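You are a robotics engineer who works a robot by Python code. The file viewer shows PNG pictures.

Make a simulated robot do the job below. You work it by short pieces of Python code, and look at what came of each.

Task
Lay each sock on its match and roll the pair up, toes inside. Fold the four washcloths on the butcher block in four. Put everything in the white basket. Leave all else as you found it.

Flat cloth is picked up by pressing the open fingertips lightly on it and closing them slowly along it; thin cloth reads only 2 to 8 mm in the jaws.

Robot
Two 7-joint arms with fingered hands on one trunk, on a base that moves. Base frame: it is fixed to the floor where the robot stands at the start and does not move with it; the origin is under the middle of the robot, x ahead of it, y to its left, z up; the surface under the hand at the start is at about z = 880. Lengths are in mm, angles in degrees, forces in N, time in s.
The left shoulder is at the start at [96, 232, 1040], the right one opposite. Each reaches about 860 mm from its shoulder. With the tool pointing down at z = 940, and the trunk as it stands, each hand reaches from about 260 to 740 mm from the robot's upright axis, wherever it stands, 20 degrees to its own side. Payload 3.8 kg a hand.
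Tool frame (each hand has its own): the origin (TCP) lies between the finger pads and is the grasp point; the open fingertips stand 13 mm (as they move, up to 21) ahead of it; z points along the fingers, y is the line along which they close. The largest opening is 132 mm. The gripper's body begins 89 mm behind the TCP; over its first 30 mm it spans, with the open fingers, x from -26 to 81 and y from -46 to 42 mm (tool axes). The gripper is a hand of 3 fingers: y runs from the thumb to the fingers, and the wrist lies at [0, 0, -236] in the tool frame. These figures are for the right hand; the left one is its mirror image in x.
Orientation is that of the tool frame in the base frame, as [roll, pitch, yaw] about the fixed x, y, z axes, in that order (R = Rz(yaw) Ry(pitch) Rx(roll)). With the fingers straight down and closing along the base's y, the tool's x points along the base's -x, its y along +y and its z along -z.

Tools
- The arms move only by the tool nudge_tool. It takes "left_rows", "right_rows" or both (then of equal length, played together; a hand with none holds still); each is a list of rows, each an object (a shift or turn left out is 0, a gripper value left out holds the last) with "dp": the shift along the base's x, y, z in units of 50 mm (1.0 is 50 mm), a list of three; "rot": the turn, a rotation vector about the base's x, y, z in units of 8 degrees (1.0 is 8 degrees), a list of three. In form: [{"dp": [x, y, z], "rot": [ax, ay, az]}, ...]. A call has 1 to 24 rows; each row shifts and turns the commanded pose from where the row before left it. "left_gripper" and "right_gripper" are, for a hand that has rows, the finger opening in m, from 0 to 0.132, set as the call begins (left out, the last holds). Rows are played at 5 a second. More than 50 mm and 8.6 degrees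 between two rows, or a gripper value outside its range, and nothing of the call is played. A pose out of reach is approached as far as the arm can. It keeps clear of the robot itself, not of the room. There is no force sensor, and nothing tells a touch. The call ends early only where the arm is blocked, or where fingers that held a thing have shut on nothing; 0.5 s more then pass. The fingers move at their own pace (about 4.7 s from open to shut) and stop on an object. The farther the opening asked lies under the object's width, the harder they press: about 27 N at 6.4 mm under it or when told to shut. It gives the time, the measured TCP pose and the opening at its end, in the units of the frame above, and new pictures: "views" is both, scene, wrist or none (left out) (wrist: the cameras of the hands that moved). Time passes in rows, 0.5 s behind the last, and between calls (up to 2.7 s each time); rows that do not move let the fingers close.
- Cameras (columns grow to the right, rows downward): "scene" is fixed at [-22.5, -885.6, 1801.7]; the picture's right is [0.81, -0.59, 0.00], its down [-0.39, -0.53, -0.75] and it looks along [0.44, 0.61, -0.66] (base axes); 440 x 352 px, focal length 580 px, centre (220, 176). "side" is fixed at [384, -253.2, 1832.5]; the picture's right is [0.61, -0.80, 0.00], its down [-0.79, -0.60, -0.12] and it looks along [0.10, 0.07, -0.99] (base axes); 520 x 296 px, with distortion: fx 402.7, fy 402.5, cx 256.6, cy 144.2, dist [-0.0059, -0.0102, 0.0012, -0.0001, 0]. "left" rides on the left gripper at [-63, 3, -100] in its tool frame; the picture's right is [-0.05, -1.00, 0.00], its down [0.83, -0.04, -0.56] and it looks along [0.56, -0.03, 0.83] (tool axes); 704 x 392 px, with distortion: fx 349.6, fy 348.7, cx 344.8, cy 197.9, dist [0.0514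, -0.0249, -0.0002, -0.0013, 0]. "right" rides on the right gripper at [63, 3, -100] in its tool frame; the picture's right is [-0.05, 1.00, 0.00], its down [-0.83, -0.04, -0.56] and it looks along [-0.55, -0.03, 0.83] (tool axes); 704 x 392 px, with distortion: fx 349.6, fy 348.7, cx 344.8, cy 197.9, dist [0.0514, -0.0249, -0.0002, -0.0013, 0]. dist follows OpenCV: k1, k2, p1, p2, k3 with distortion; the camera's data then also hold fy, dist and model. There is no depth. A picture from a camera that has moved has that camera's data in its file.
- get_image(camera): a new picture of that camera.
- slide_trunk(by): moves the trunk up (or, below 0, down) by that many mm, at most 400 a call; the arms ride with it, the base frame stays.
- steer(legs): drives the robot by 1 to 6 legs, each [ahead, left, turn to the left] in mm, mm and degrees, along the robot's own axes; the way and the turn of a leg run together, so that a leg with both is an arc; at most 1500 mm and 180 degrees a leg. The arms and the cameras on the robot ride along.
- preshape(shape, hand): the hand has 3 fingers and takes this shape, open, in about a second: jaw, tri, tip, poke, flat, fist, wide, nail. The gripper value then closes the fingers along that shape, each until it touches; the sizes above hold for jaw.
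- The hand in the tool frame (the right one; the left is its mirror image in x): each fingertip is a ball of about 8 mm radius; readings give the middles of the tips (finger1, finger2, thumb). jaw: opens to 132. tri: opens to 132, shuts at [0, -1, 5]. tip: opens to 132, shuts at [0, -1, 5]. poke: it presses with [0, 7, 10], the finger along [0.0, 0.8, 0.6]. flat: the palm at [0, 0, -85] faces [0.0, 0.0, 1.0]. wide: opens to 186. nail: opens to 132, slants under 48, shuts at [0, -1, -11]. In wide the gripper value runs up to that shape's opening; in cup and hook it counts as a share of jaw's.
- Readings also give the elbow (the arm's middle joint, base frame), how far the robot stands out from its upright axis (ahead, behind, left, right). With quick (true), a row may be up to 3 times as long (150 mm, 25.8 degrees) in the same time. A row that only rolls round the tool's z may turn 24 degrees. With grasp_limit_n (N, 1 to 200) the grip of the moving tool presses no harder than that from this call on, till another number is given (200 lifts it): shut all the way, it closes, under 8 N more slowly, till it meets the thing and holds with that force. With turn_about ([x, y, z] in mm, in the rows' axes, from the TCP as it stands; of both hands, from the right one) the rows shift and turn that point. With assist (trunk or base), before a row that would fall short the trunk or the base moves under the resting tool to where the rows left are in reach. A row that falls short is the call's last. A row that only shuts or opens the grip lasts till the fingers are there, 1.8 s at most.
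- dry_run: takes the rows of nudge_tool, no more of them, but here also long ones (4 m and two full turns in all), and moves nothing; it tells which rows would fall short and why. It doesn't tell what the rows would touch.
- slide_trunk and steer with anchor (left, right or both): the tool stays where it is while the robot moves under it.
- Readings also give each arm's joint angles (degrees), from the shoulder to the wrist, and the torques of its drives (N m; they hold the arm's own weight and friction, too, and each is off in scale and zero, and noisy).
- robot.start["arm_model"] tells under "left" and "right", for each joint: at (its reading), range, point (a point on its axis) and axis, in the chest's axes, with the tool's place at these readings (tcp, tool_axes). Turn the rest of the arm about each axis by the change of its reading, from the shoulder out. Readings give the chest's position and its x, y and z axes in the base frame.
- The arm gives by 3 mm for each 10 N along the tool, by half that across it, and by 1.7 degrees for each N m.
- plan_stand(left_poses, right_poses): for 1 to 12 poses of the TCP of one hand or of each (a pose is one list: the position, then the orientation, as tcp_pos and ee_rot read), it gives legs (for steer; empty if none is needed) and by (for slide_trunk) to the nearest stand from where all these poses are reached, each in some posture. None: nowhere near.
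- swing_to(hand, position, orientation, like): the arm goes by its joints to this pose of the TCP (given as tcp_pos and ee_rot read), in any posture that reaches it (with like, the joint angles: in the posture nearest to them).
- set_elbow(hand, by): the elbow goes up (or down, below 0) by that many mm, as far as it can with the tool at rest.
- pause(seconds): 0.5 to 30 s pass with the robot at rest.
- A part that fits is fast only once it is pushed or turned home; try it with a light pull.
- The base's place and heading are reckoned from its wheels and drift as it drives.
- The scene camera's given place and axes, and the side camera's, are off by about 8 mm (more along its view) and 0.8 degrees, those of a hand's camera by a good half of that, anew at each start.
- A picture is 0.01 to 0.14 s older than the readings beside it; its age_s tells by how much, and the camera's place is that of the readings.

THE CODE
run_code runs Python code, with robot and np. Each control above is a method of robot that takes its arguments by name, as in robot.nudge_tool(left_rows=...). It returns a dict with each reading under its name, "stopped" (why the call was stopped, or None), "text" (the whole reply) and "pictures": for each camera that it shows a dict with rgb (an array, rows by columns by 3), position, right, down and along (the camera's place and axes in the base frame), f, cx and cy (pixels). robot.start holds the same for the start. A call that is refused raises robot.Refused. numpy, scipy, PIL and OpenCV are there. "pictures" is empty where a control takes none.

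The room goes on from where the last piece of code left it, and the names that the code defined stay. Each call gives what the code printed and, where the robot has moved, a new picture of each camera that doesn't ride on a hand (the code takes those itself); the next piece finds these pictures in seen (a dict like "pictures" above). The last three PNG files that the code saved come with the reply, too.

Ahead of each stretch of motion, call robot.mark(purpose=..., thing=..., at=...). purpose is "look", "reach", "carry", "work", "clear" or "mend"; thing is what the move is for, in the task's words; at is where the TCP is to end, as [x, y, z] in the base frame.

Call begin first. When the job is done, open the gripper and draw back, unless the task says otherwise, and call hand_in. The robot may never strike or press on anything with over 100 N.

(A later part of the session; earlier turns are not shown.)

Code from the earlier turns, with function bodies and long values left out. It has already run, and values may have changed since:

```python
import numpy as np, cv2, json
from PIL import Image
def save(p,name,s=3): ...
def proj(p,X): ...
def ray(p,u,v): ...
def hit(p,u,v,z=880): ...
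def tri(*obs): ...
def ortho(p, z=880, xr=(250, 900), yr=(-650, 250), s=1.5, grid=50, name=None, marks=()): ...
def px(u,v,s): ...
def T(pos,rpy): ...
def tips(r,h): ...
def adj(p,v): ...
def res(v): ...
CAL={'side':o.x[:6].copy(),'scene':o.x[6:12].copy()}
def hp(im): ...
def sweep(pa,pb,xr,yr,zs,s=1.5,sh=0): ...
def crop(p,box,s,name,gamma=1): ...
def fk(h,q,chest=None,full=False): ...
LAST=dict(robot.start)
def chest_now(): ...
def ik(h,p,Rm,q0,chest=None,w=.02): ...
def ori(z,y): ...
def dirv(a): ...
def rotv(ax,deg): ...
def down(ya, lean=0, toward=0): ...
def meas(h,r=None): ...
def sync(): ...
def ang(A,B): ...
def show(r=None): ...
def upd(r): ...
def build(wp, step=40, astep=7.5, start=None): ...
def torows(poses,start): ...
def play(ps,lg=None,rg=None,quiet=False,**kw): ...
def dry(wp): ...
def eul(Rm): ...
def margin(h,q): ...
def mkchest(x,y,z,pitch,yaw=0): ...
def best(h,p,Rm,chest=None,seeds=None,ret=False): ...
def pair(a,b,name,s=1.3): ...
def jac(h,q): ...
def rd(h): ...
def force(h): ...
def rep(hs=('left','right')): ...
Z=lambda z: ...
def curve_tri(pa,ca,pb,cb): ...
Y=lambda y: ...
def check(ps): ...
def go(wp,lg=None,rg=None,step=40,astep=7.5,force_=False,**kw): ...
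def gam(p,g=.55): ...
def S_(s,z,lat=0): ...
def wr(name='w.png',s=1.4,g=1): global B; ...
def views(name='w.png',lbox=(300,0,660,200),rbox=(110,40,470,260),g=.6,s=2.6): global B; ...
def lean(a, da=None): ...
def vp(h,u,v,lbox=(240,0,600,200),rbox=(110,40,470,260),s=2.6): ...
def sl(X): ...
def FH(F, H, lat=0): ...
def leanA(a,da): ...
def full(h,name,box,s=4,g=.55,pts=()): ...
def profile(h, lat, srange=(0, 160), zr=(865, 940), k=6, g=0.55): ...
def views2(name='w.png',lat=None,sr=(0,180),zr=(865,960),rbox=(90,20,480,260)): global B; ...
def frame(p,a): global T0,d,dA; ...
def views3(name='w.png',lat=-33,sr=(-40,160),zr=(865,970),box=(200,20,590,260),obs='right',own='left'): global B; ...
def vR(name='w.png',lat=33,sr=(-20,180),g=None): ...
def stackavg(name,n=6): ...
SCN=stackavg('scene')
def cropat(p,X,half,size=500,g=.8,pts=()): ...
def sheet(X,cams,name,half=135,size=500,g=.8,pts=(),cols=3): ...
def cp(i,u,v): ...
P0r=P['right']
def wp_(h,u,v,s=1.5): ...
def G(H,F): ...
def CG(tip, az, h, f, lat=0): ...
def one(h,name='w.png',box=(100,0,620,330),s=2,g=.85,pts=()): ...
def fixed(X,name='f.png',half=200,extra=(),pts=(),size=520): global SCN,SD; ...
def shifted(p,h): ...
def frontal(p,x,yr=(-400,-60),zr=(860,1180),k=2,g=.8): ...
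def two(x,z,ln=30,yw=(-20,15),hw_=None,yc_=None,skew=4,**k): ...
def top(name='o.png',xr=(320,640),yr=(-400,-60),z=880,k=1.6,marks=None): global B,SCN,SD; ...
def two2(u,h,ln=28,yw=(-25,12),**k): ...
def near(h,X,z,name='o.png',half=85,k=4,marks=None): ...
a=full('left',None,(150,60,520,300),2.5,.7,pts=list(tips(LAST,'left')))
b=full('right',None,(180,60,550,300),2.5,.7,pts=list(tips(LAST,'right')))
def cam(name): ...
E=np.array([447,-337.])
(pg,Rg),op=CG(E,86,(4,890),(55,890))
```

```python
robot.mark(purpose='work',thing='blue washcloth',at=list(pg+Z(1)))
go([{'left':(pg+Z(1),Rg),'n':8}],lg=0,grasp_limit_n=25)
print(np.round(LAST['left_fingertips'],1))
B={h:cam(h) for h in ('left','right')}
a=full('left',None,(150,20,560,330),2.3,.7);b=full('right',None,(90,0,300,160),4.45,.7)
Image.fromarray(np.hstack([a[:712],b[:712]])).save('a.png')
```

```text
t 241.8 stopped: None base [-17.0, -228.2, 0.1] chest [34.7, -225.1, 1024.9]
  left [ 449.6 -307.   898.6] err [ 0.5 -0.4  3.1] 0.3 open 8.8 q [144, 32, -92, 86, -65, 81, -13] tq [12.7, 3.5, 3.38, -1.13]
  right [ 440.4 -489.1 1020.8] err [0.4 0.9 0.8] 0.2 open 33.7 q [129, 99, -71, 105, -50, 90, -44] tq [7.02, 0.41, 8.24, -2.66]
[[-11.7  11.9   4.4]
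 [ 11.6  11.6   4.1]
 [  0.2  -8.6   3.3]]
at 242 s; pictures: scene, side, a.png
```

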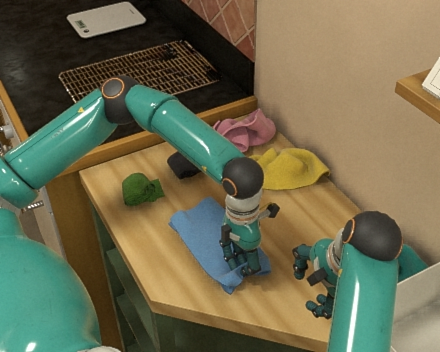

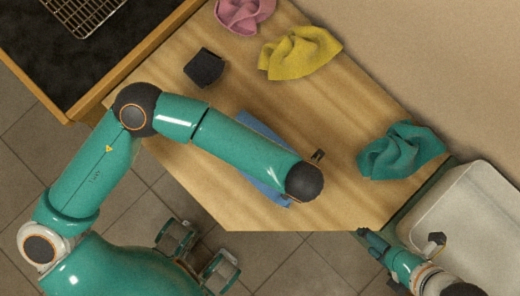

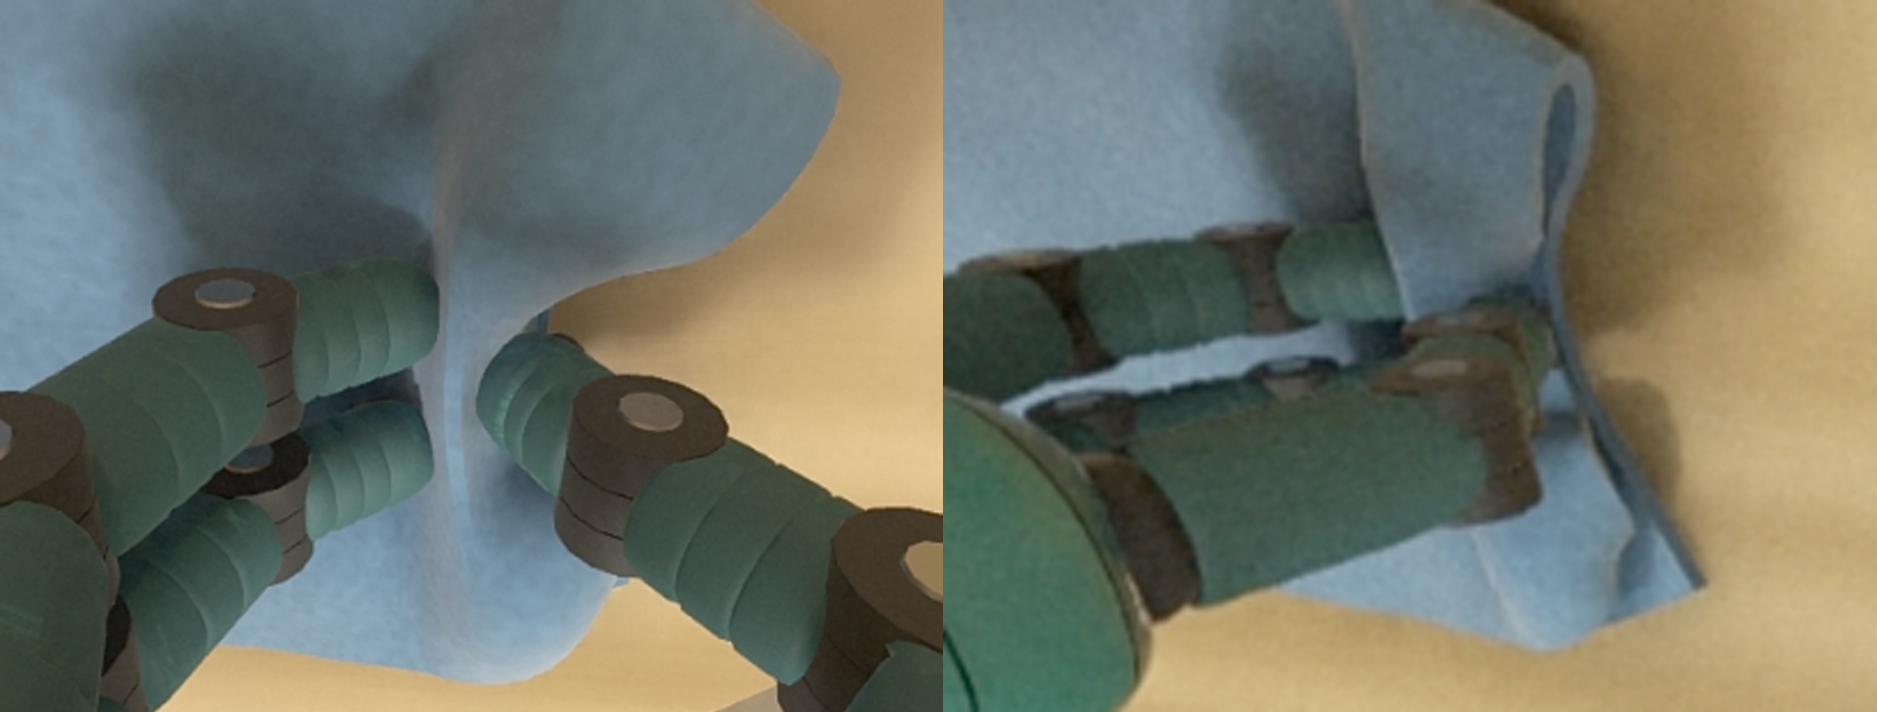

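```python
u2=dirv(86);C2=pg+u2*80;C2[2]=0
def arc(s,z,ln,**k): return dict({'left':(C2+u2*s+Z(z),down(86,ln,266))},**k)
robot.mark(purpose='work',thing='blue washcloth',at=list(C2+Z(968)))
go([arc(-74,915,3,n=1),arc(-58,940,10,n=1),arc(-32,960,18,n=1),arc(0,968,26,n=2)])
print(np.round(LAST['left_fingertips'],1))
wr('w.png',1.3,.8)
```

```text
t 243.4 stopped: None base [-17.0, -228.2, 0.1] chest [35.2, -225.2, 1024.0]
  left [ 454.1 -226.8  968.2] err [-0.6 -0.   0.2] 0.1 open 8.5 q [137, 62, -81, 104, -58, 69, -23] tq [13.74, 1.98, 5.25, -2.28]
  right [ 440.6 -489.4 1020.6] err [0.6 0.6 0.6] 0.1 open 33.7 q [129, 99, -71, 105, -50, 91, -44] tq [7.25, 0.08, 8.27, -2.75]
[[-12.1   9.9   2.6]
 [ 11.8   9.5   3.3]
 [  0.7  -9.5   3.7]]
at 244 s; pictures: scene, side, w.png
```

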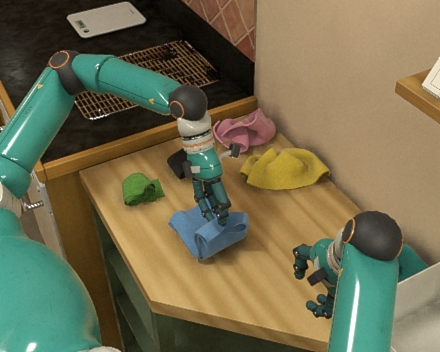

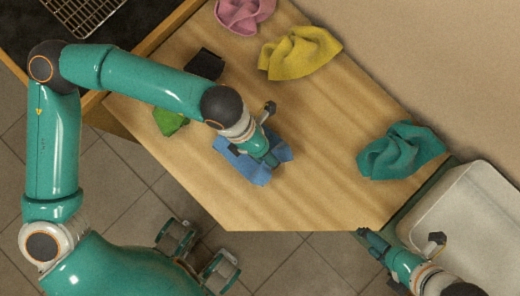

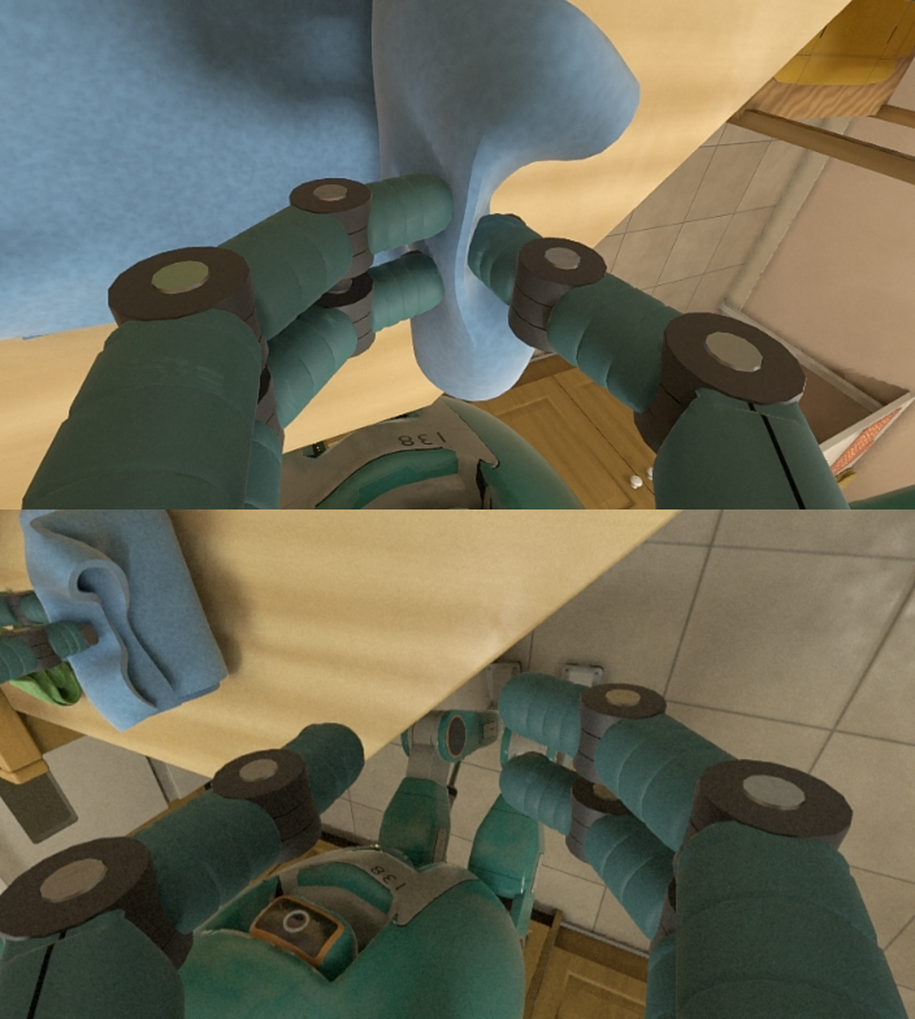

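```python
B['right']=stackavg('right',4) if False else cam('right')
full('right','a.png',(0,0,200,190),5,.7)
fixed((455,-240,930),half=130,size=700)
```

```text
at 244 s; pictures: a.png, f.png
```

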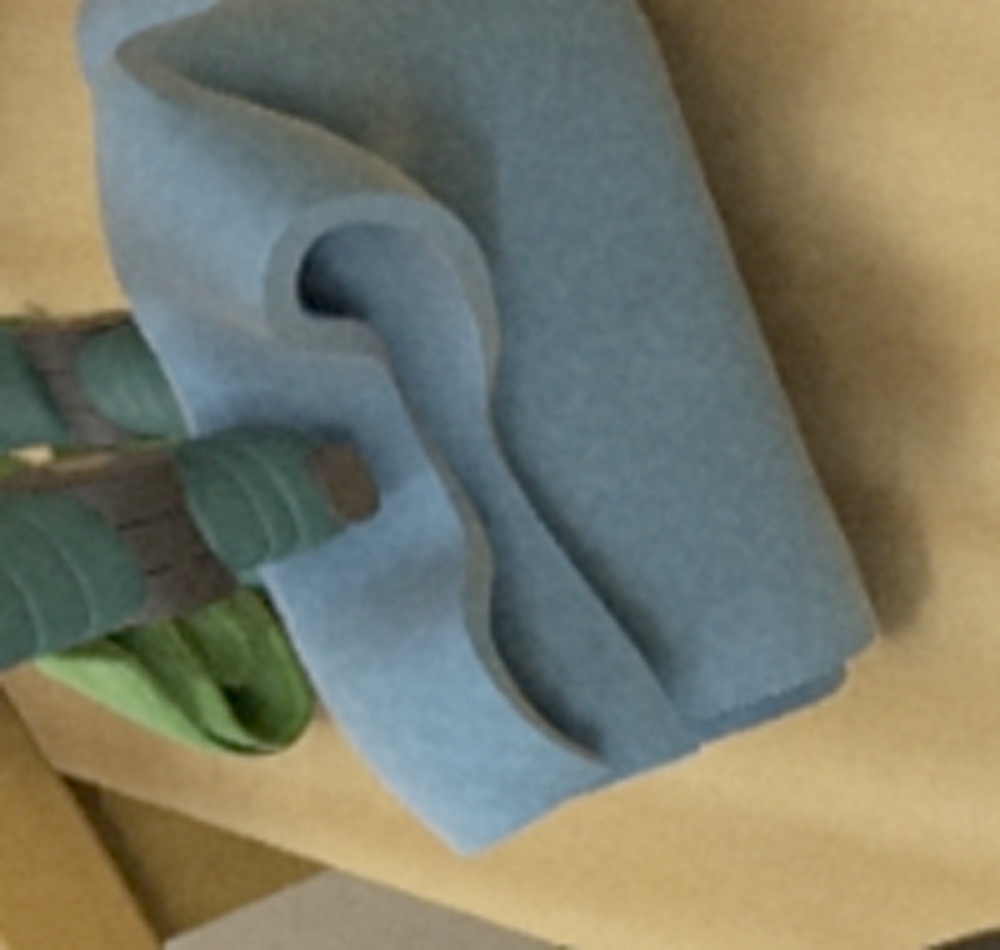

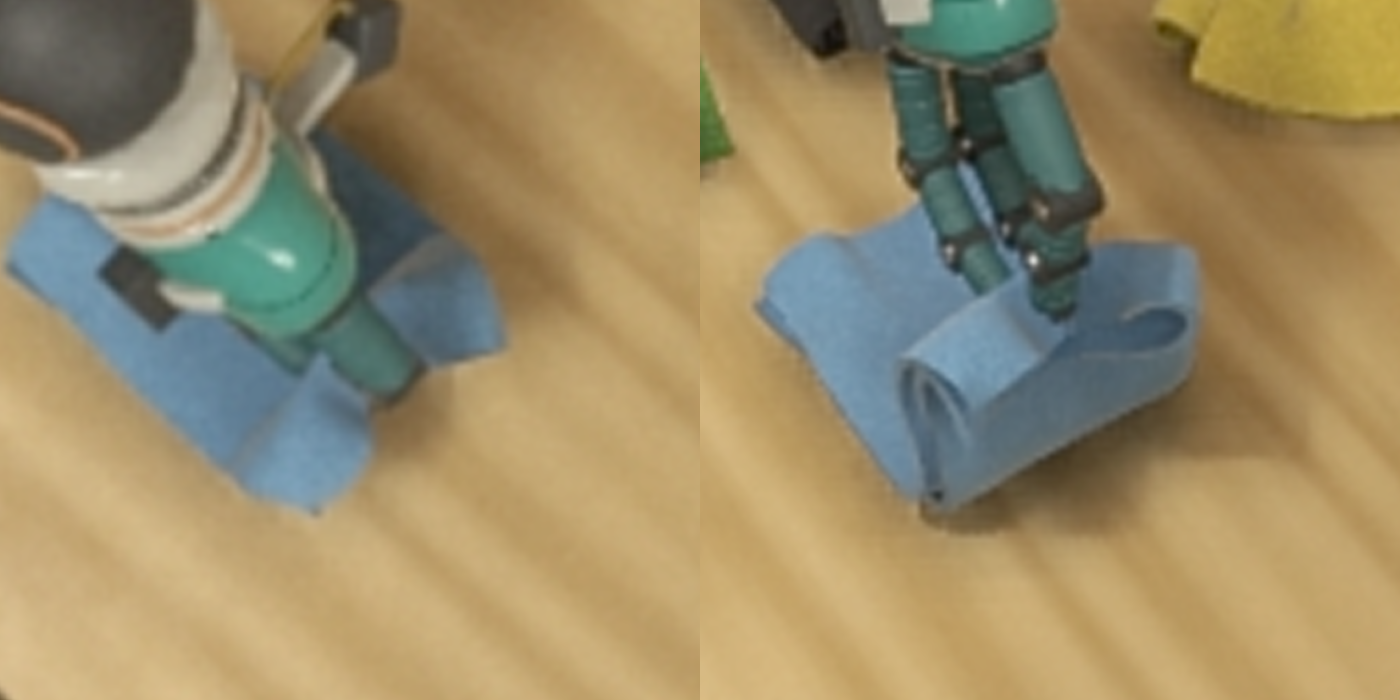

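```python
top('o.png',xr=(360,560),yr=(-290,-70),z=883,k=2.8)
Image.fromarray(ortho(gam(SCN,.85),883,(360,560),(-290,-70),3,grid=20)).save('a.png')
```

```text
at 244 s; pictures: o.png, a.png
```

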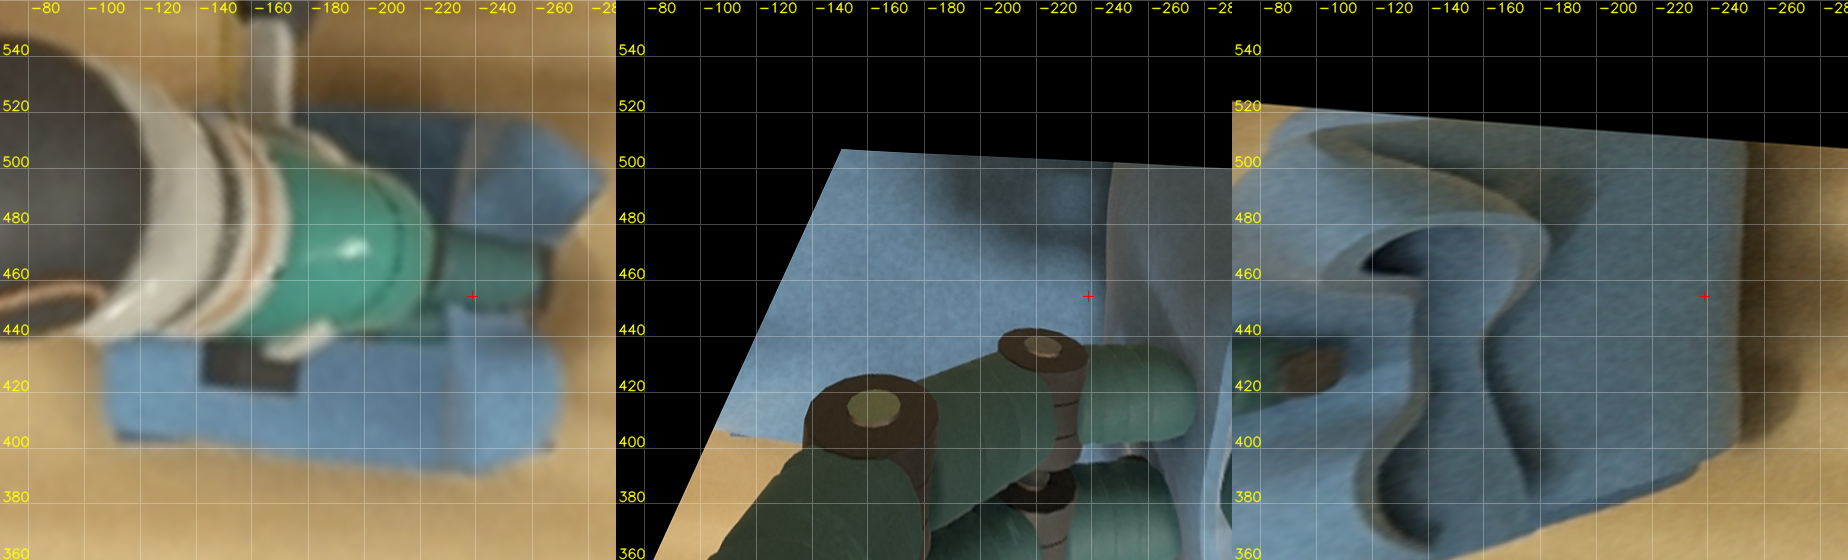

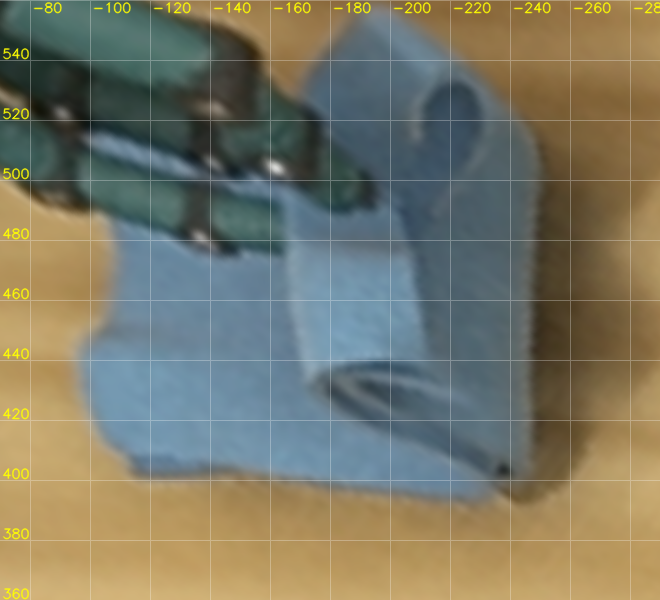

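```python
robot.mark(purpose='work',thing='blue washcloth',at=list(C2+u2*84+Z(913)))
go([arc(35,961,34,n=1),arc(63,943,42,n=1),arc(80,923,48,n=1),arc(84,913,52,n=1)])
wr('w.png',1.3,.8)
fixed((455,-170,900),half=130,size=700)
```

```text
t 245.4 stopped: None base [-17.0, -228.2, 0.1] chest [35.1, -225.2, 1024.6]
  left [ 460.3 -142.3  913. ] err [-0.3  0.7  0. ] 0.3 open 8.5 q [109, 85, -73, 113, -41, 50, -57] tq [11.8, 4.1, 5.55, -0.63]
  right [ 440.6 -489.2 1020.7] err [0.6 0.8 0.7] 0.1 open 33.7 q [129, 99, -71, 105, -50, 90, -44] tq [7.45, 0.09, 8.41, -2.59]
at 245 s; pictures: scene, side, w.png, f.png
```

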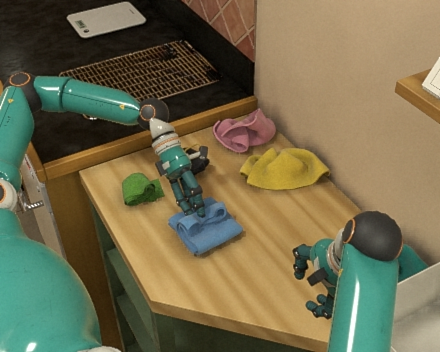

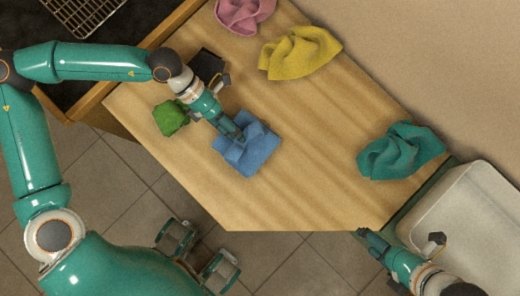

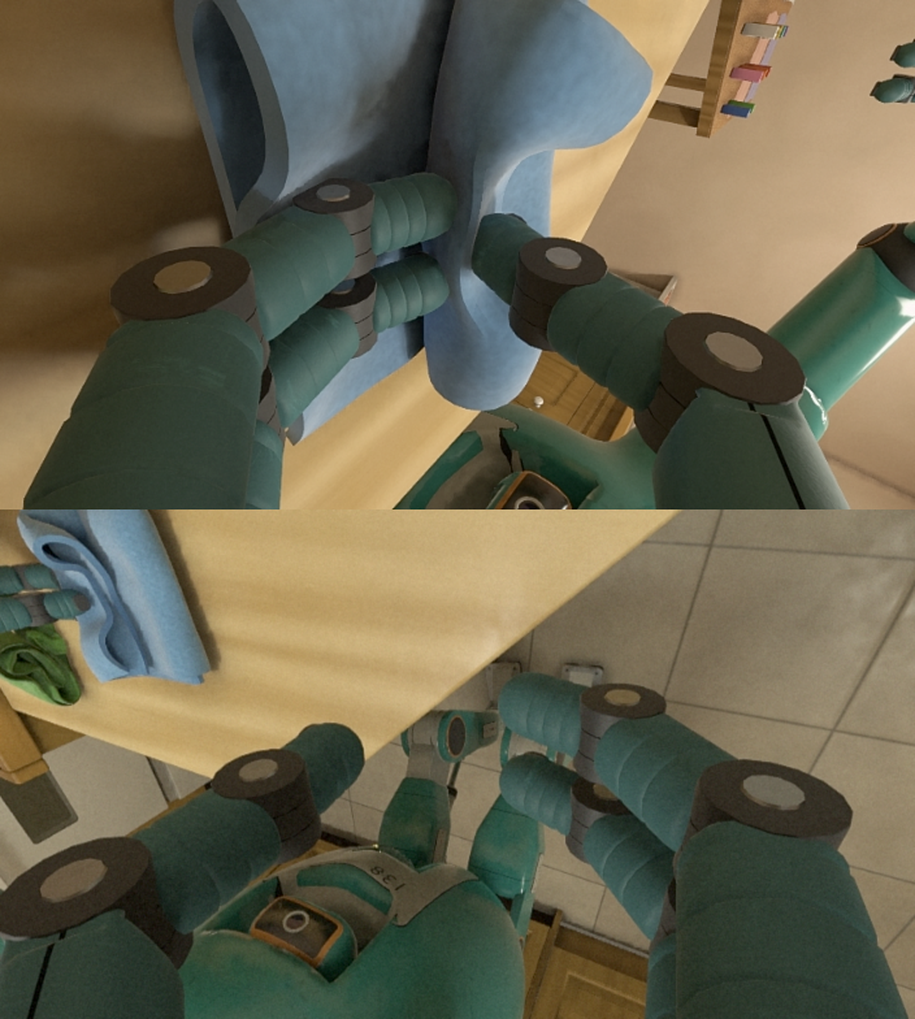

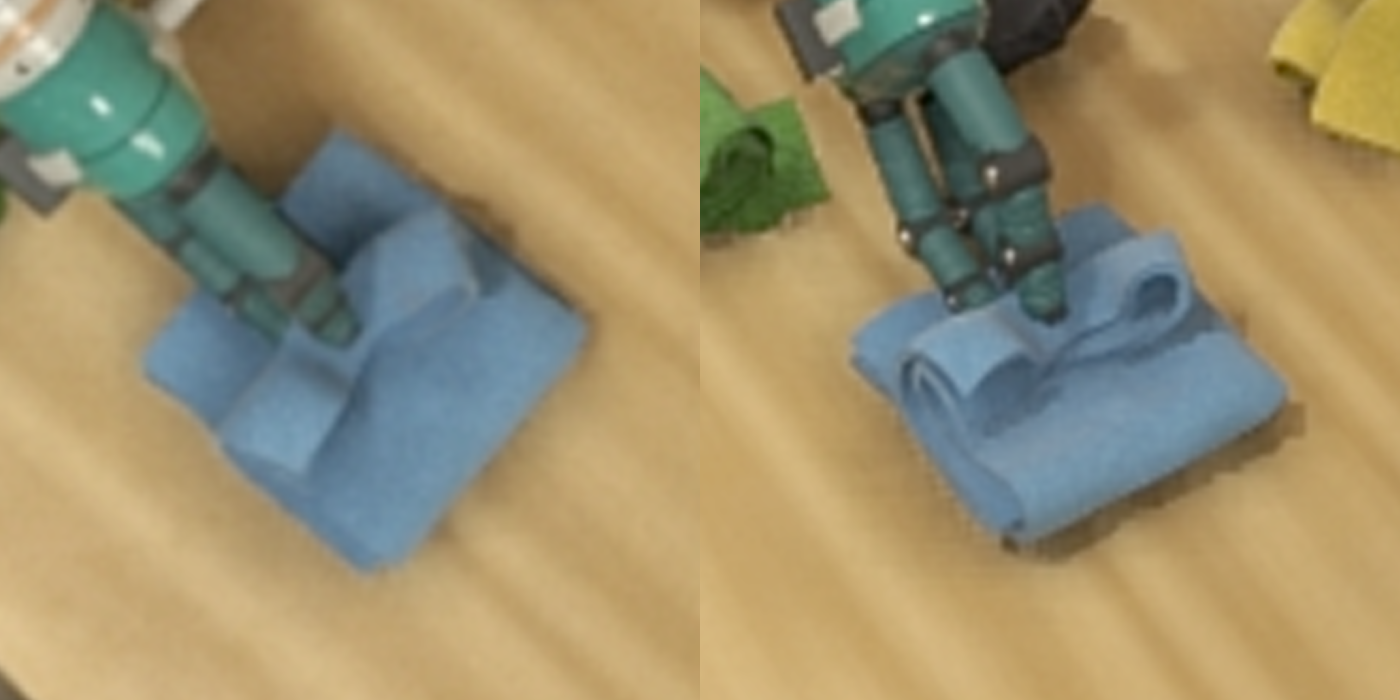

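```python
robot.mark(purpose='clear',thing='blue washcloth',at=list(C2+u2*84+Z(930)))
go([arc(84,914,52,n=3),arc(84,930,52,n=6)],lg=46,grasp_limit_n=200)
print(tips(LAST,'left').round())
wr('w.png',1.3,.8)
fixed((455,-170,900),half=130,size=700)
```

```text
t 248.3 stopped: None base [-17.0, -228.2, 0.1] chest [35.1, -225.2, 1024.6]
  left [ 460.4 -142.5  929.7] err [-0.2  0.5 -0.3] 0.2 open 49.0 q [110, 85, -72, 112, -40, 52, -55] tq [11.91, 4.52, 5.92, -1.19]
  right [ 440.6 -489.  1020.8] err [0.6 1.  0.8] 0.2 open 33.7 q [129, 99, -71, 105, -50, 91, -44] tq [7.03, 0.32, 8.28, -2.56]
[[ 473. -128.  901.]
 [ 450. -124.  900.]
 [ 458. -166.  952.]]
at 249 s; pictures: scene, side, w.png, f.png
```

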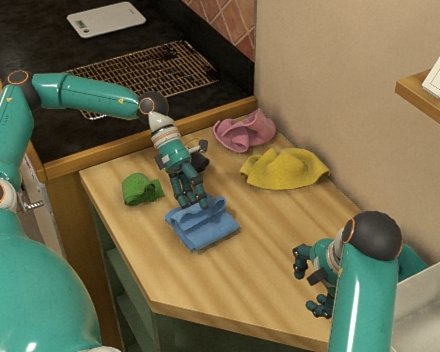

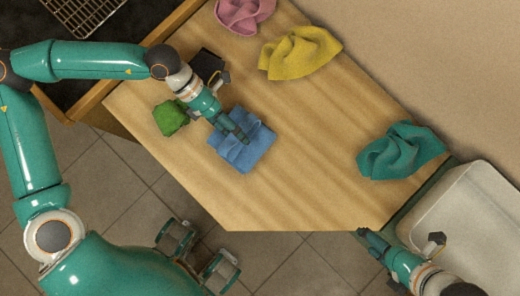

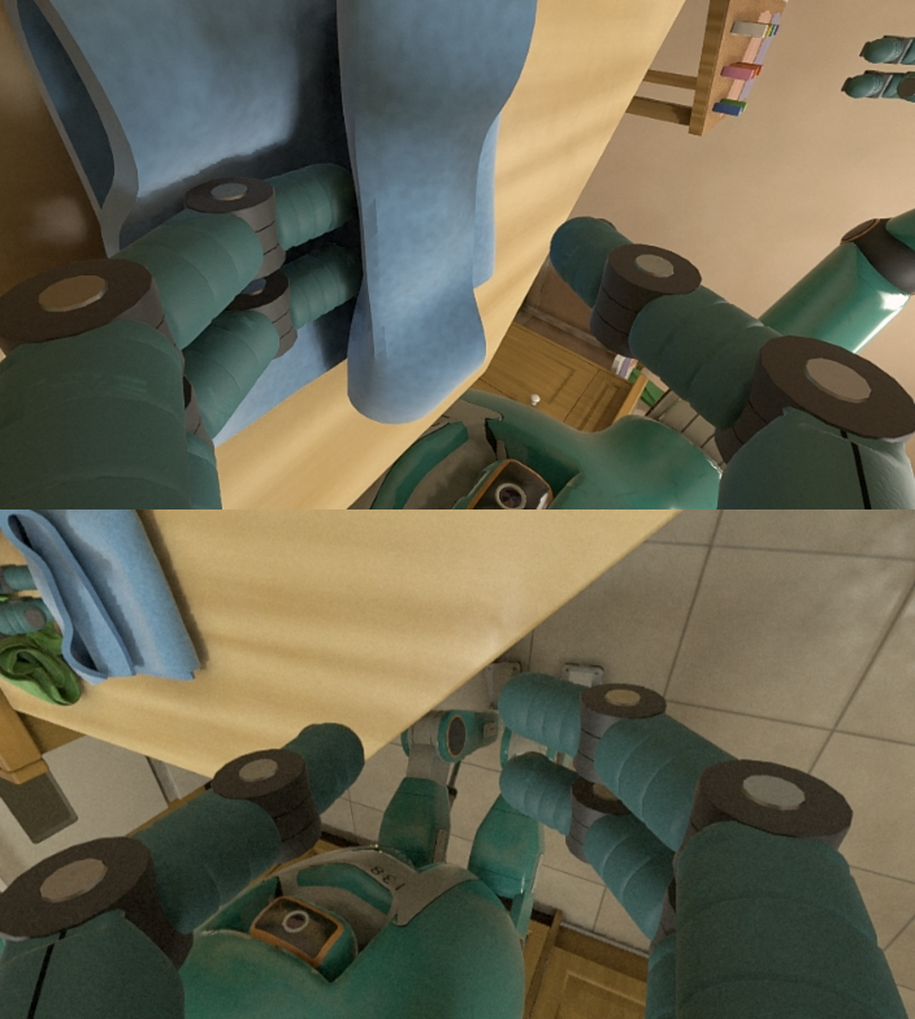

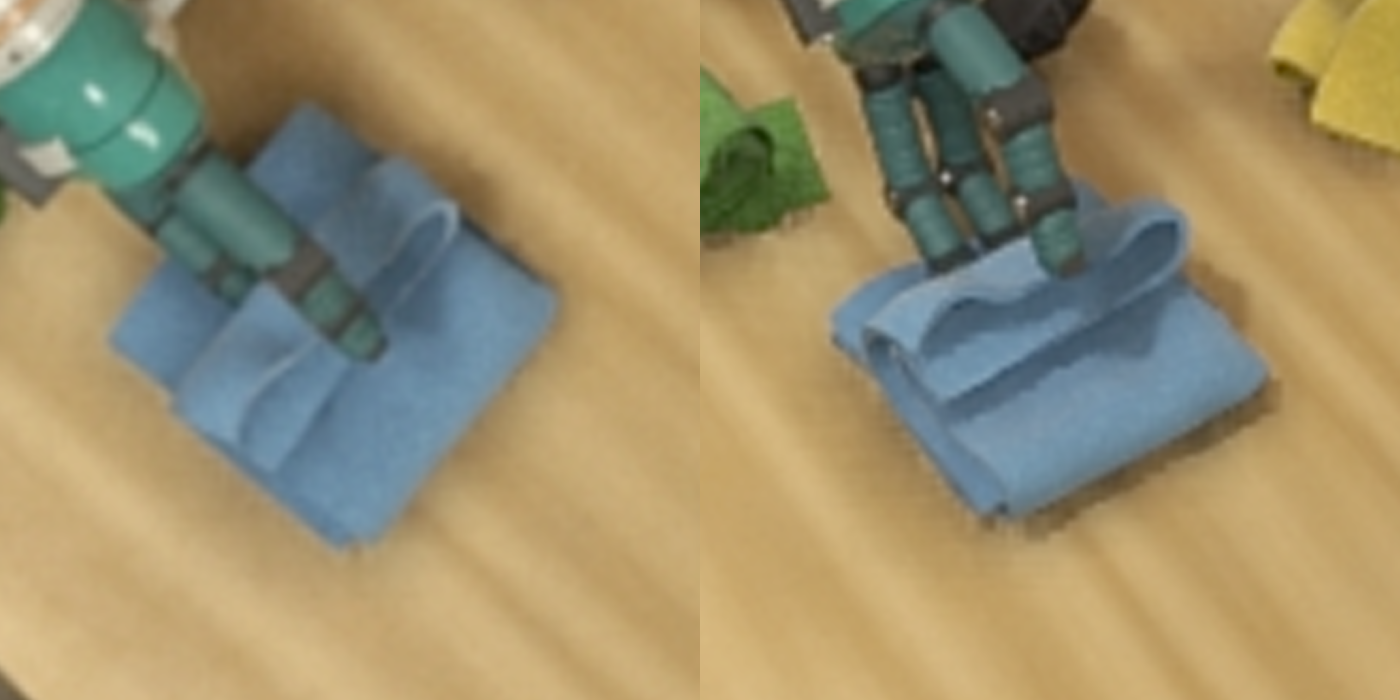

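```python
def P2(y,z,lat=0):
    s=(y-C2[1])/u2[1];return C2+u2*s+Z(z)+lat*dirv(176)
(p1,R1),op=G(P2(-179,946),P2(-96,911));print(p1,op)
robot.mark(purpose='work',thing='blue washcloth',at=list(p1))
go([{'left':(p1,R1),'n':5},{'left':(None,None),'n':3}],lg=op,grasp_limit_n=200)
print(tips(LAST,'left').round())
wr('w.png',1.3,.8)
fixed((455,-160,900),half=130,size=700)
```

```text
[ 461.13641413 -134.83985946  932.26019291] 74.2645309628755
t 250.2 stopped: None base [-17.0, -228.2, 0.1] chest [35.1, -225.2, 1024.8]
  left [ 461.7 -134.6  932.7] err [0.6 0.2 0.4] 0.4 open 73.1 q [130, 75, -80, 110, -60, 72, -31] tq [12.48, 1.83, 5.6, -1.74]
  right [ 440.6 -489.  1020.7] err [0.6 1.  0.7] 0.2 open 33.7 q [129, 99, -71, 105, -50, 90, -44] tq [6.99, 0.74, 8.22, -2.61]
[[ 476.  -96.  911.]
 [ 452.  -95.  910.]
 [ 458. -179.  947.]]
at 250 s; pictures: scene, side, w.png, f.png
```

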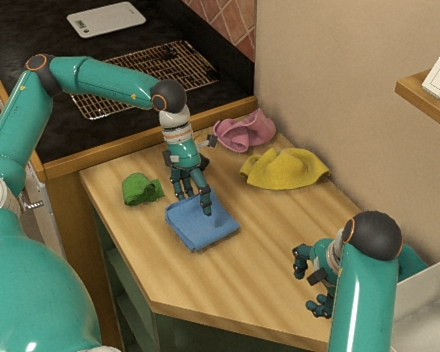

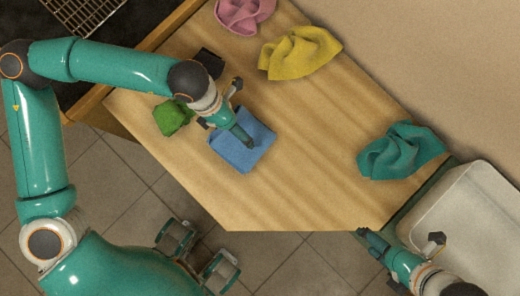

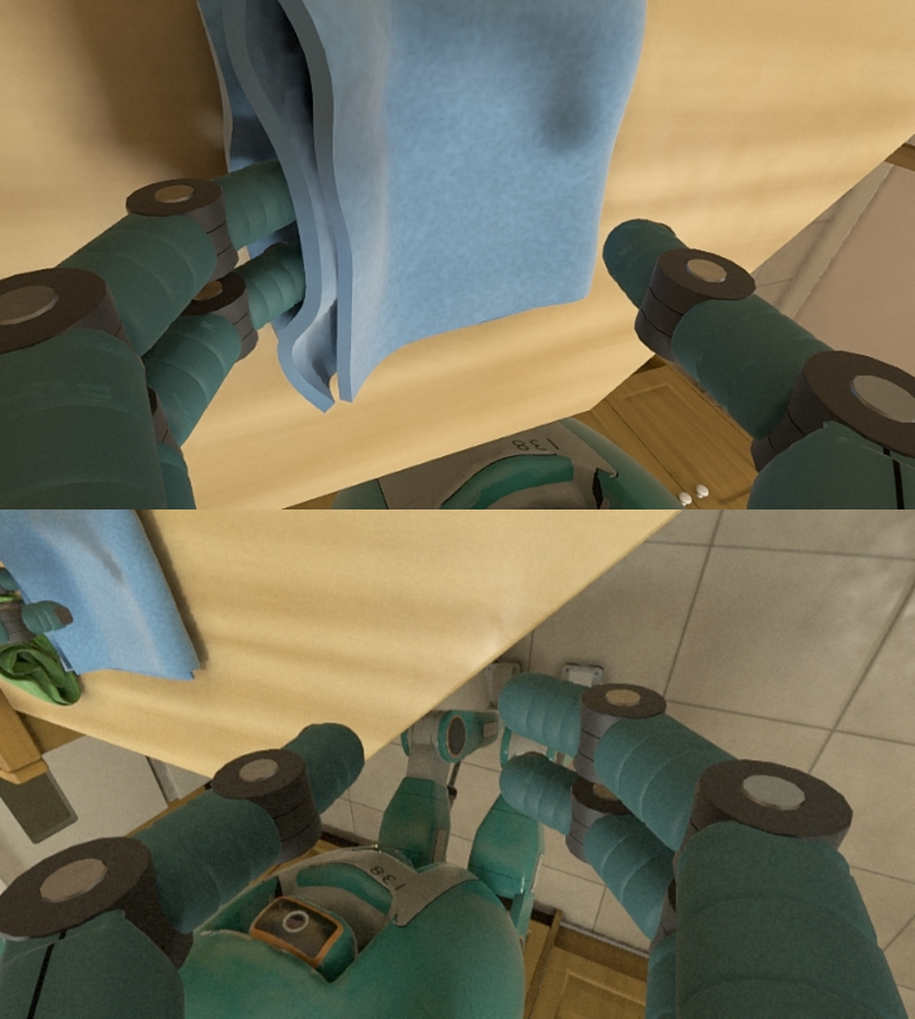

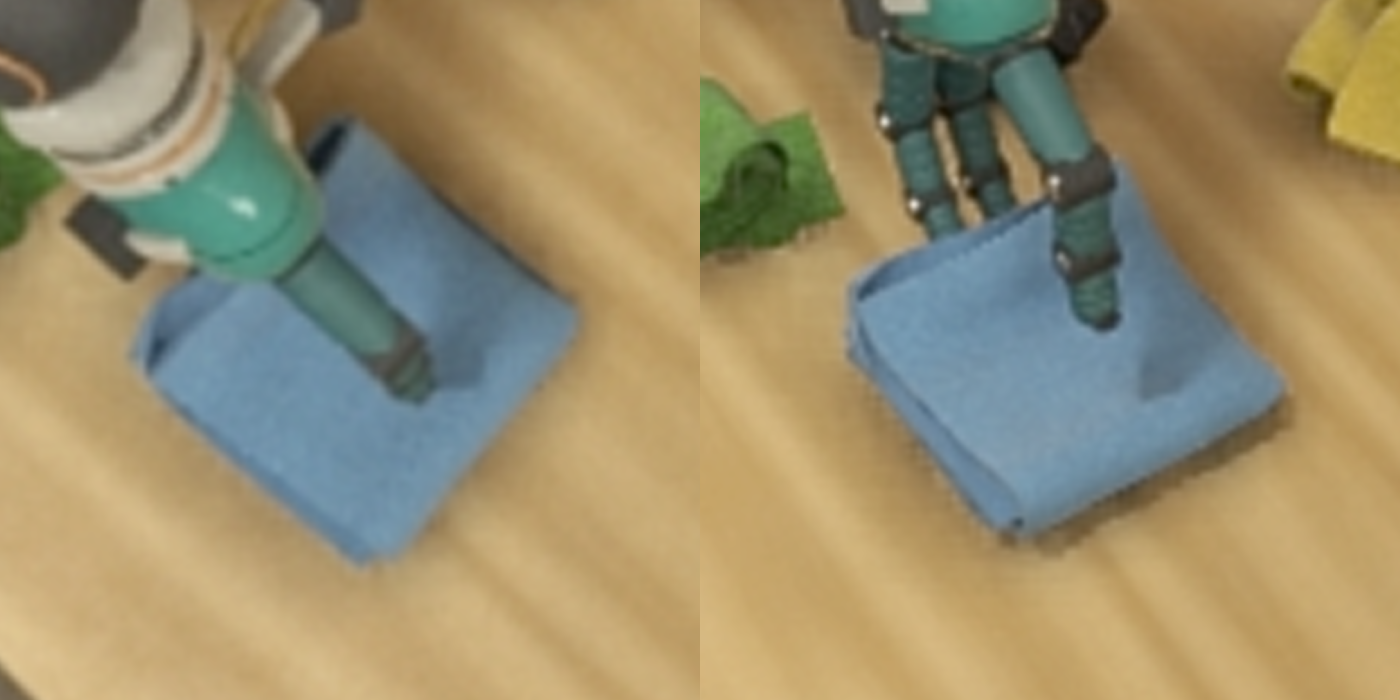

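```python
SD=stackavg('side',6);SCN=stackavg('scene',6)
sheet((690,-110,890),[gam(SD,.9),gam(SCN,.9)],'a.png',half=130,size=800)
sheet((720,40,890),[gam(SD,.9),gam(SCN,.9)],'b.png',half=130,size=800)
Image.fromarray(cv2.resize(gam(P0r,.8)['rgb'],None,fx=2.2,fy=2.2,interpolation=cv2.INTER_CUBIC)).save('c.png')
```

```text
at 250 s; pictures: a.png, b.png, c.png
```

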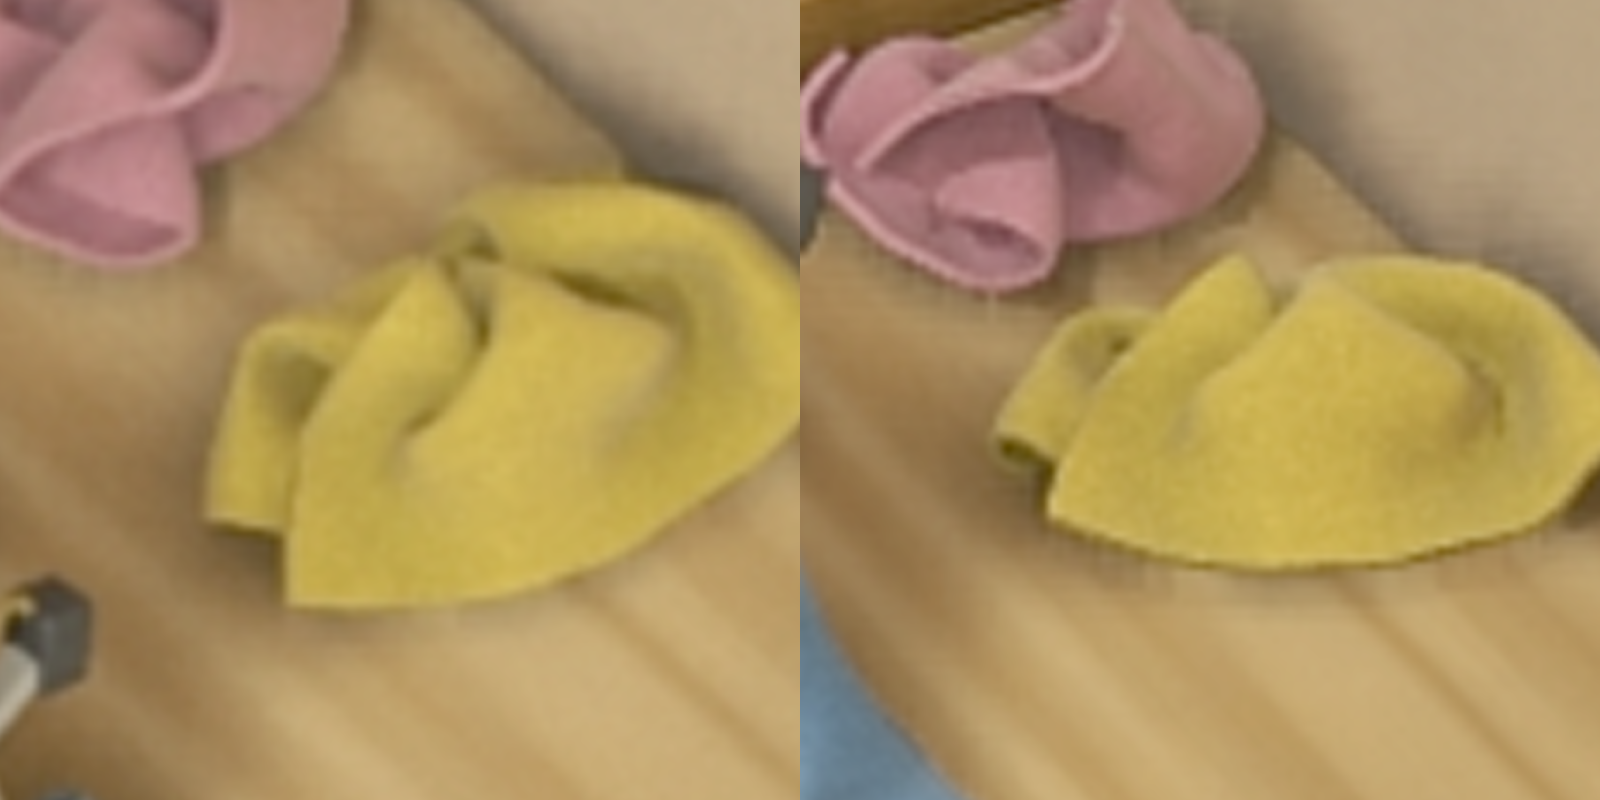

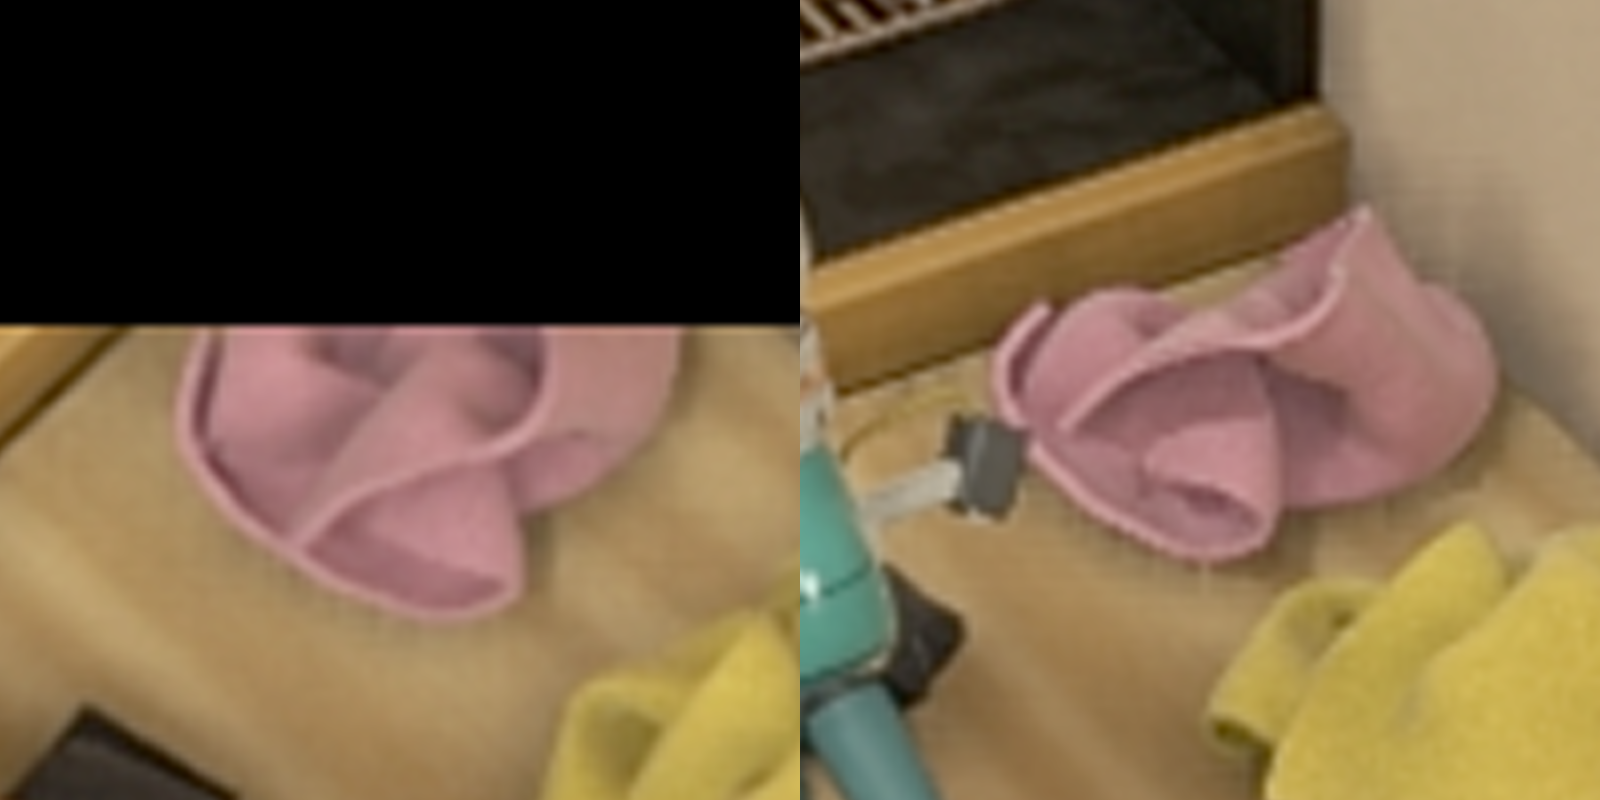

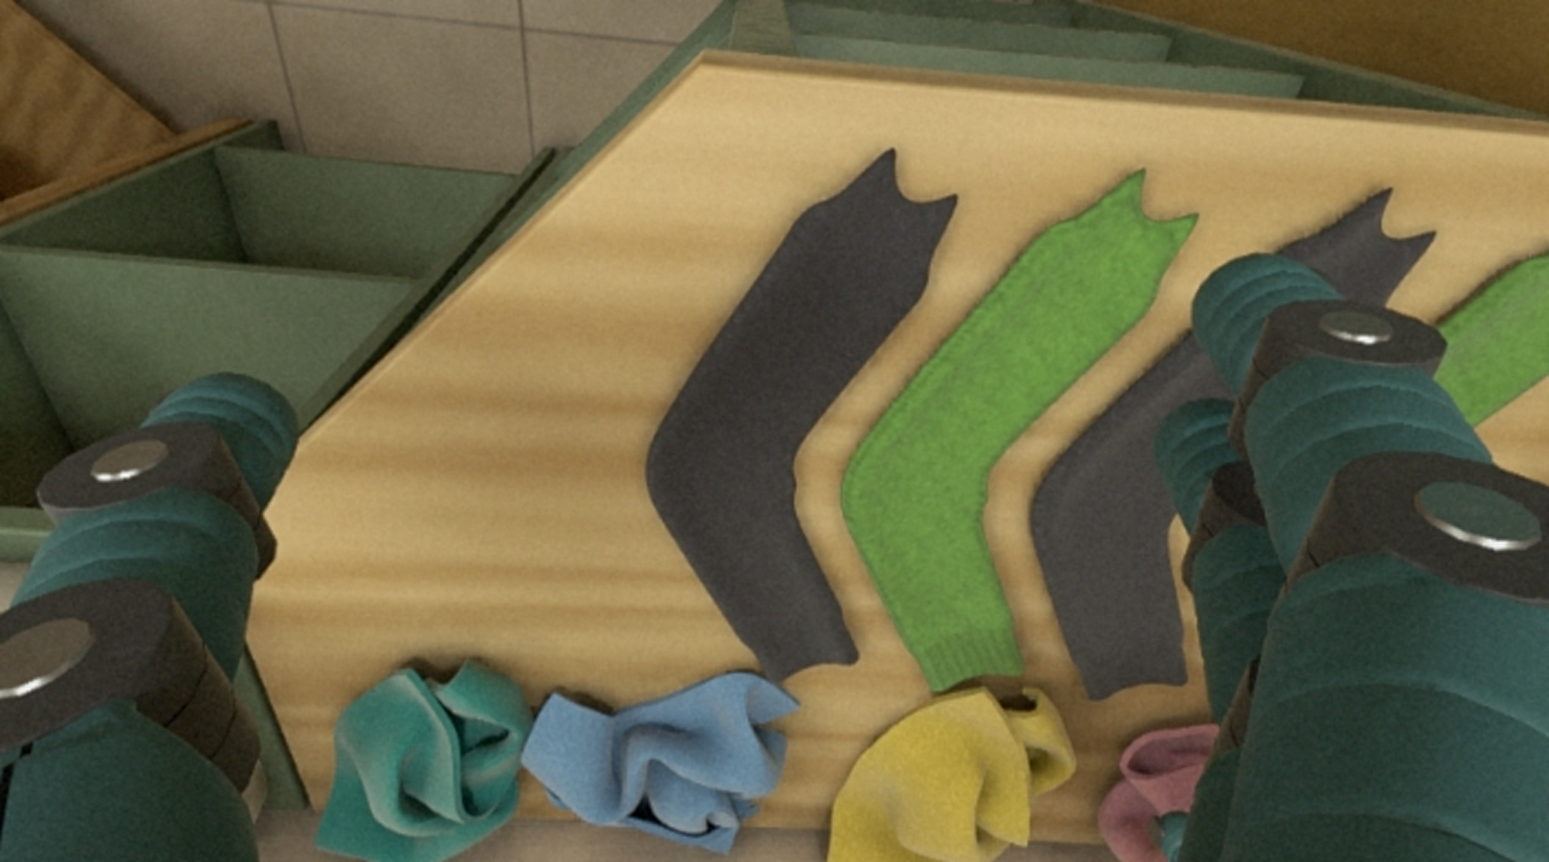

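```python
robot.mark(purpose='clear',thing='blue washcloth',at=[466,-98,938])
pH=np.array([640,-113,975.]);RH=down(-8)
pR=np.array([450,-232,955.]);RR=down(-96,17,84)
best('left',pH,RH);best('right',pR,RR)
go([{'left':((465,-104,936),None),'n':2},{'left':((472,-88,965),down(84,15,266)),'n':1}],quiet=True)
robot.mark(purpose='reach',thing='blue washcloth',at=list(pR))
go([{'left':((540,-85,1000),down(45,5,266)),'right':((445,-370,1000),down(-95,22,85))},{'left':(pH,RH),'right':(pR,RR)}],lg=36,rg=36)
top('o.png',xr=(370,570),yr=(-270,-70),z=890,k=2.8)
wr('w.png',1.3,.8)
```

```text
left [ 640. -113.  975.] q [ 141.   40.  -95.   44.  -65.   98. -154.] minmargin 17.0 err 0.0 elbow [ 382.   27. 1157.]
right [ 450. -232.  955.] q [132.  58. -72. 106. -69.  80.  -5.] minmargin 35.0 err 0.0 elbow [ 362. -585. 1135.]
t 254.8 stopped: None base [-17.0, -228.2, 0.1] chest [35.1, -225.2, 1024.2]
  left [ 639.3 -113.3  975. ] err [-0.7 -0.3  0. ] 0.3 open 36.4 q [136, 39, -80, 44, -78, 104, -153] tq [18.2, 4.05, 3.31, -0.74]
  right [ 450.2 -231.   956. ] err [0.2 1.  1. ] 0.1 open 35.4 q [137, 59, -78, 106, -66, 76, -6] tq [11.44, 1.55, 8.82, -3.39]
at 255 s; pictures: scene, side, o.png, w.png
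```

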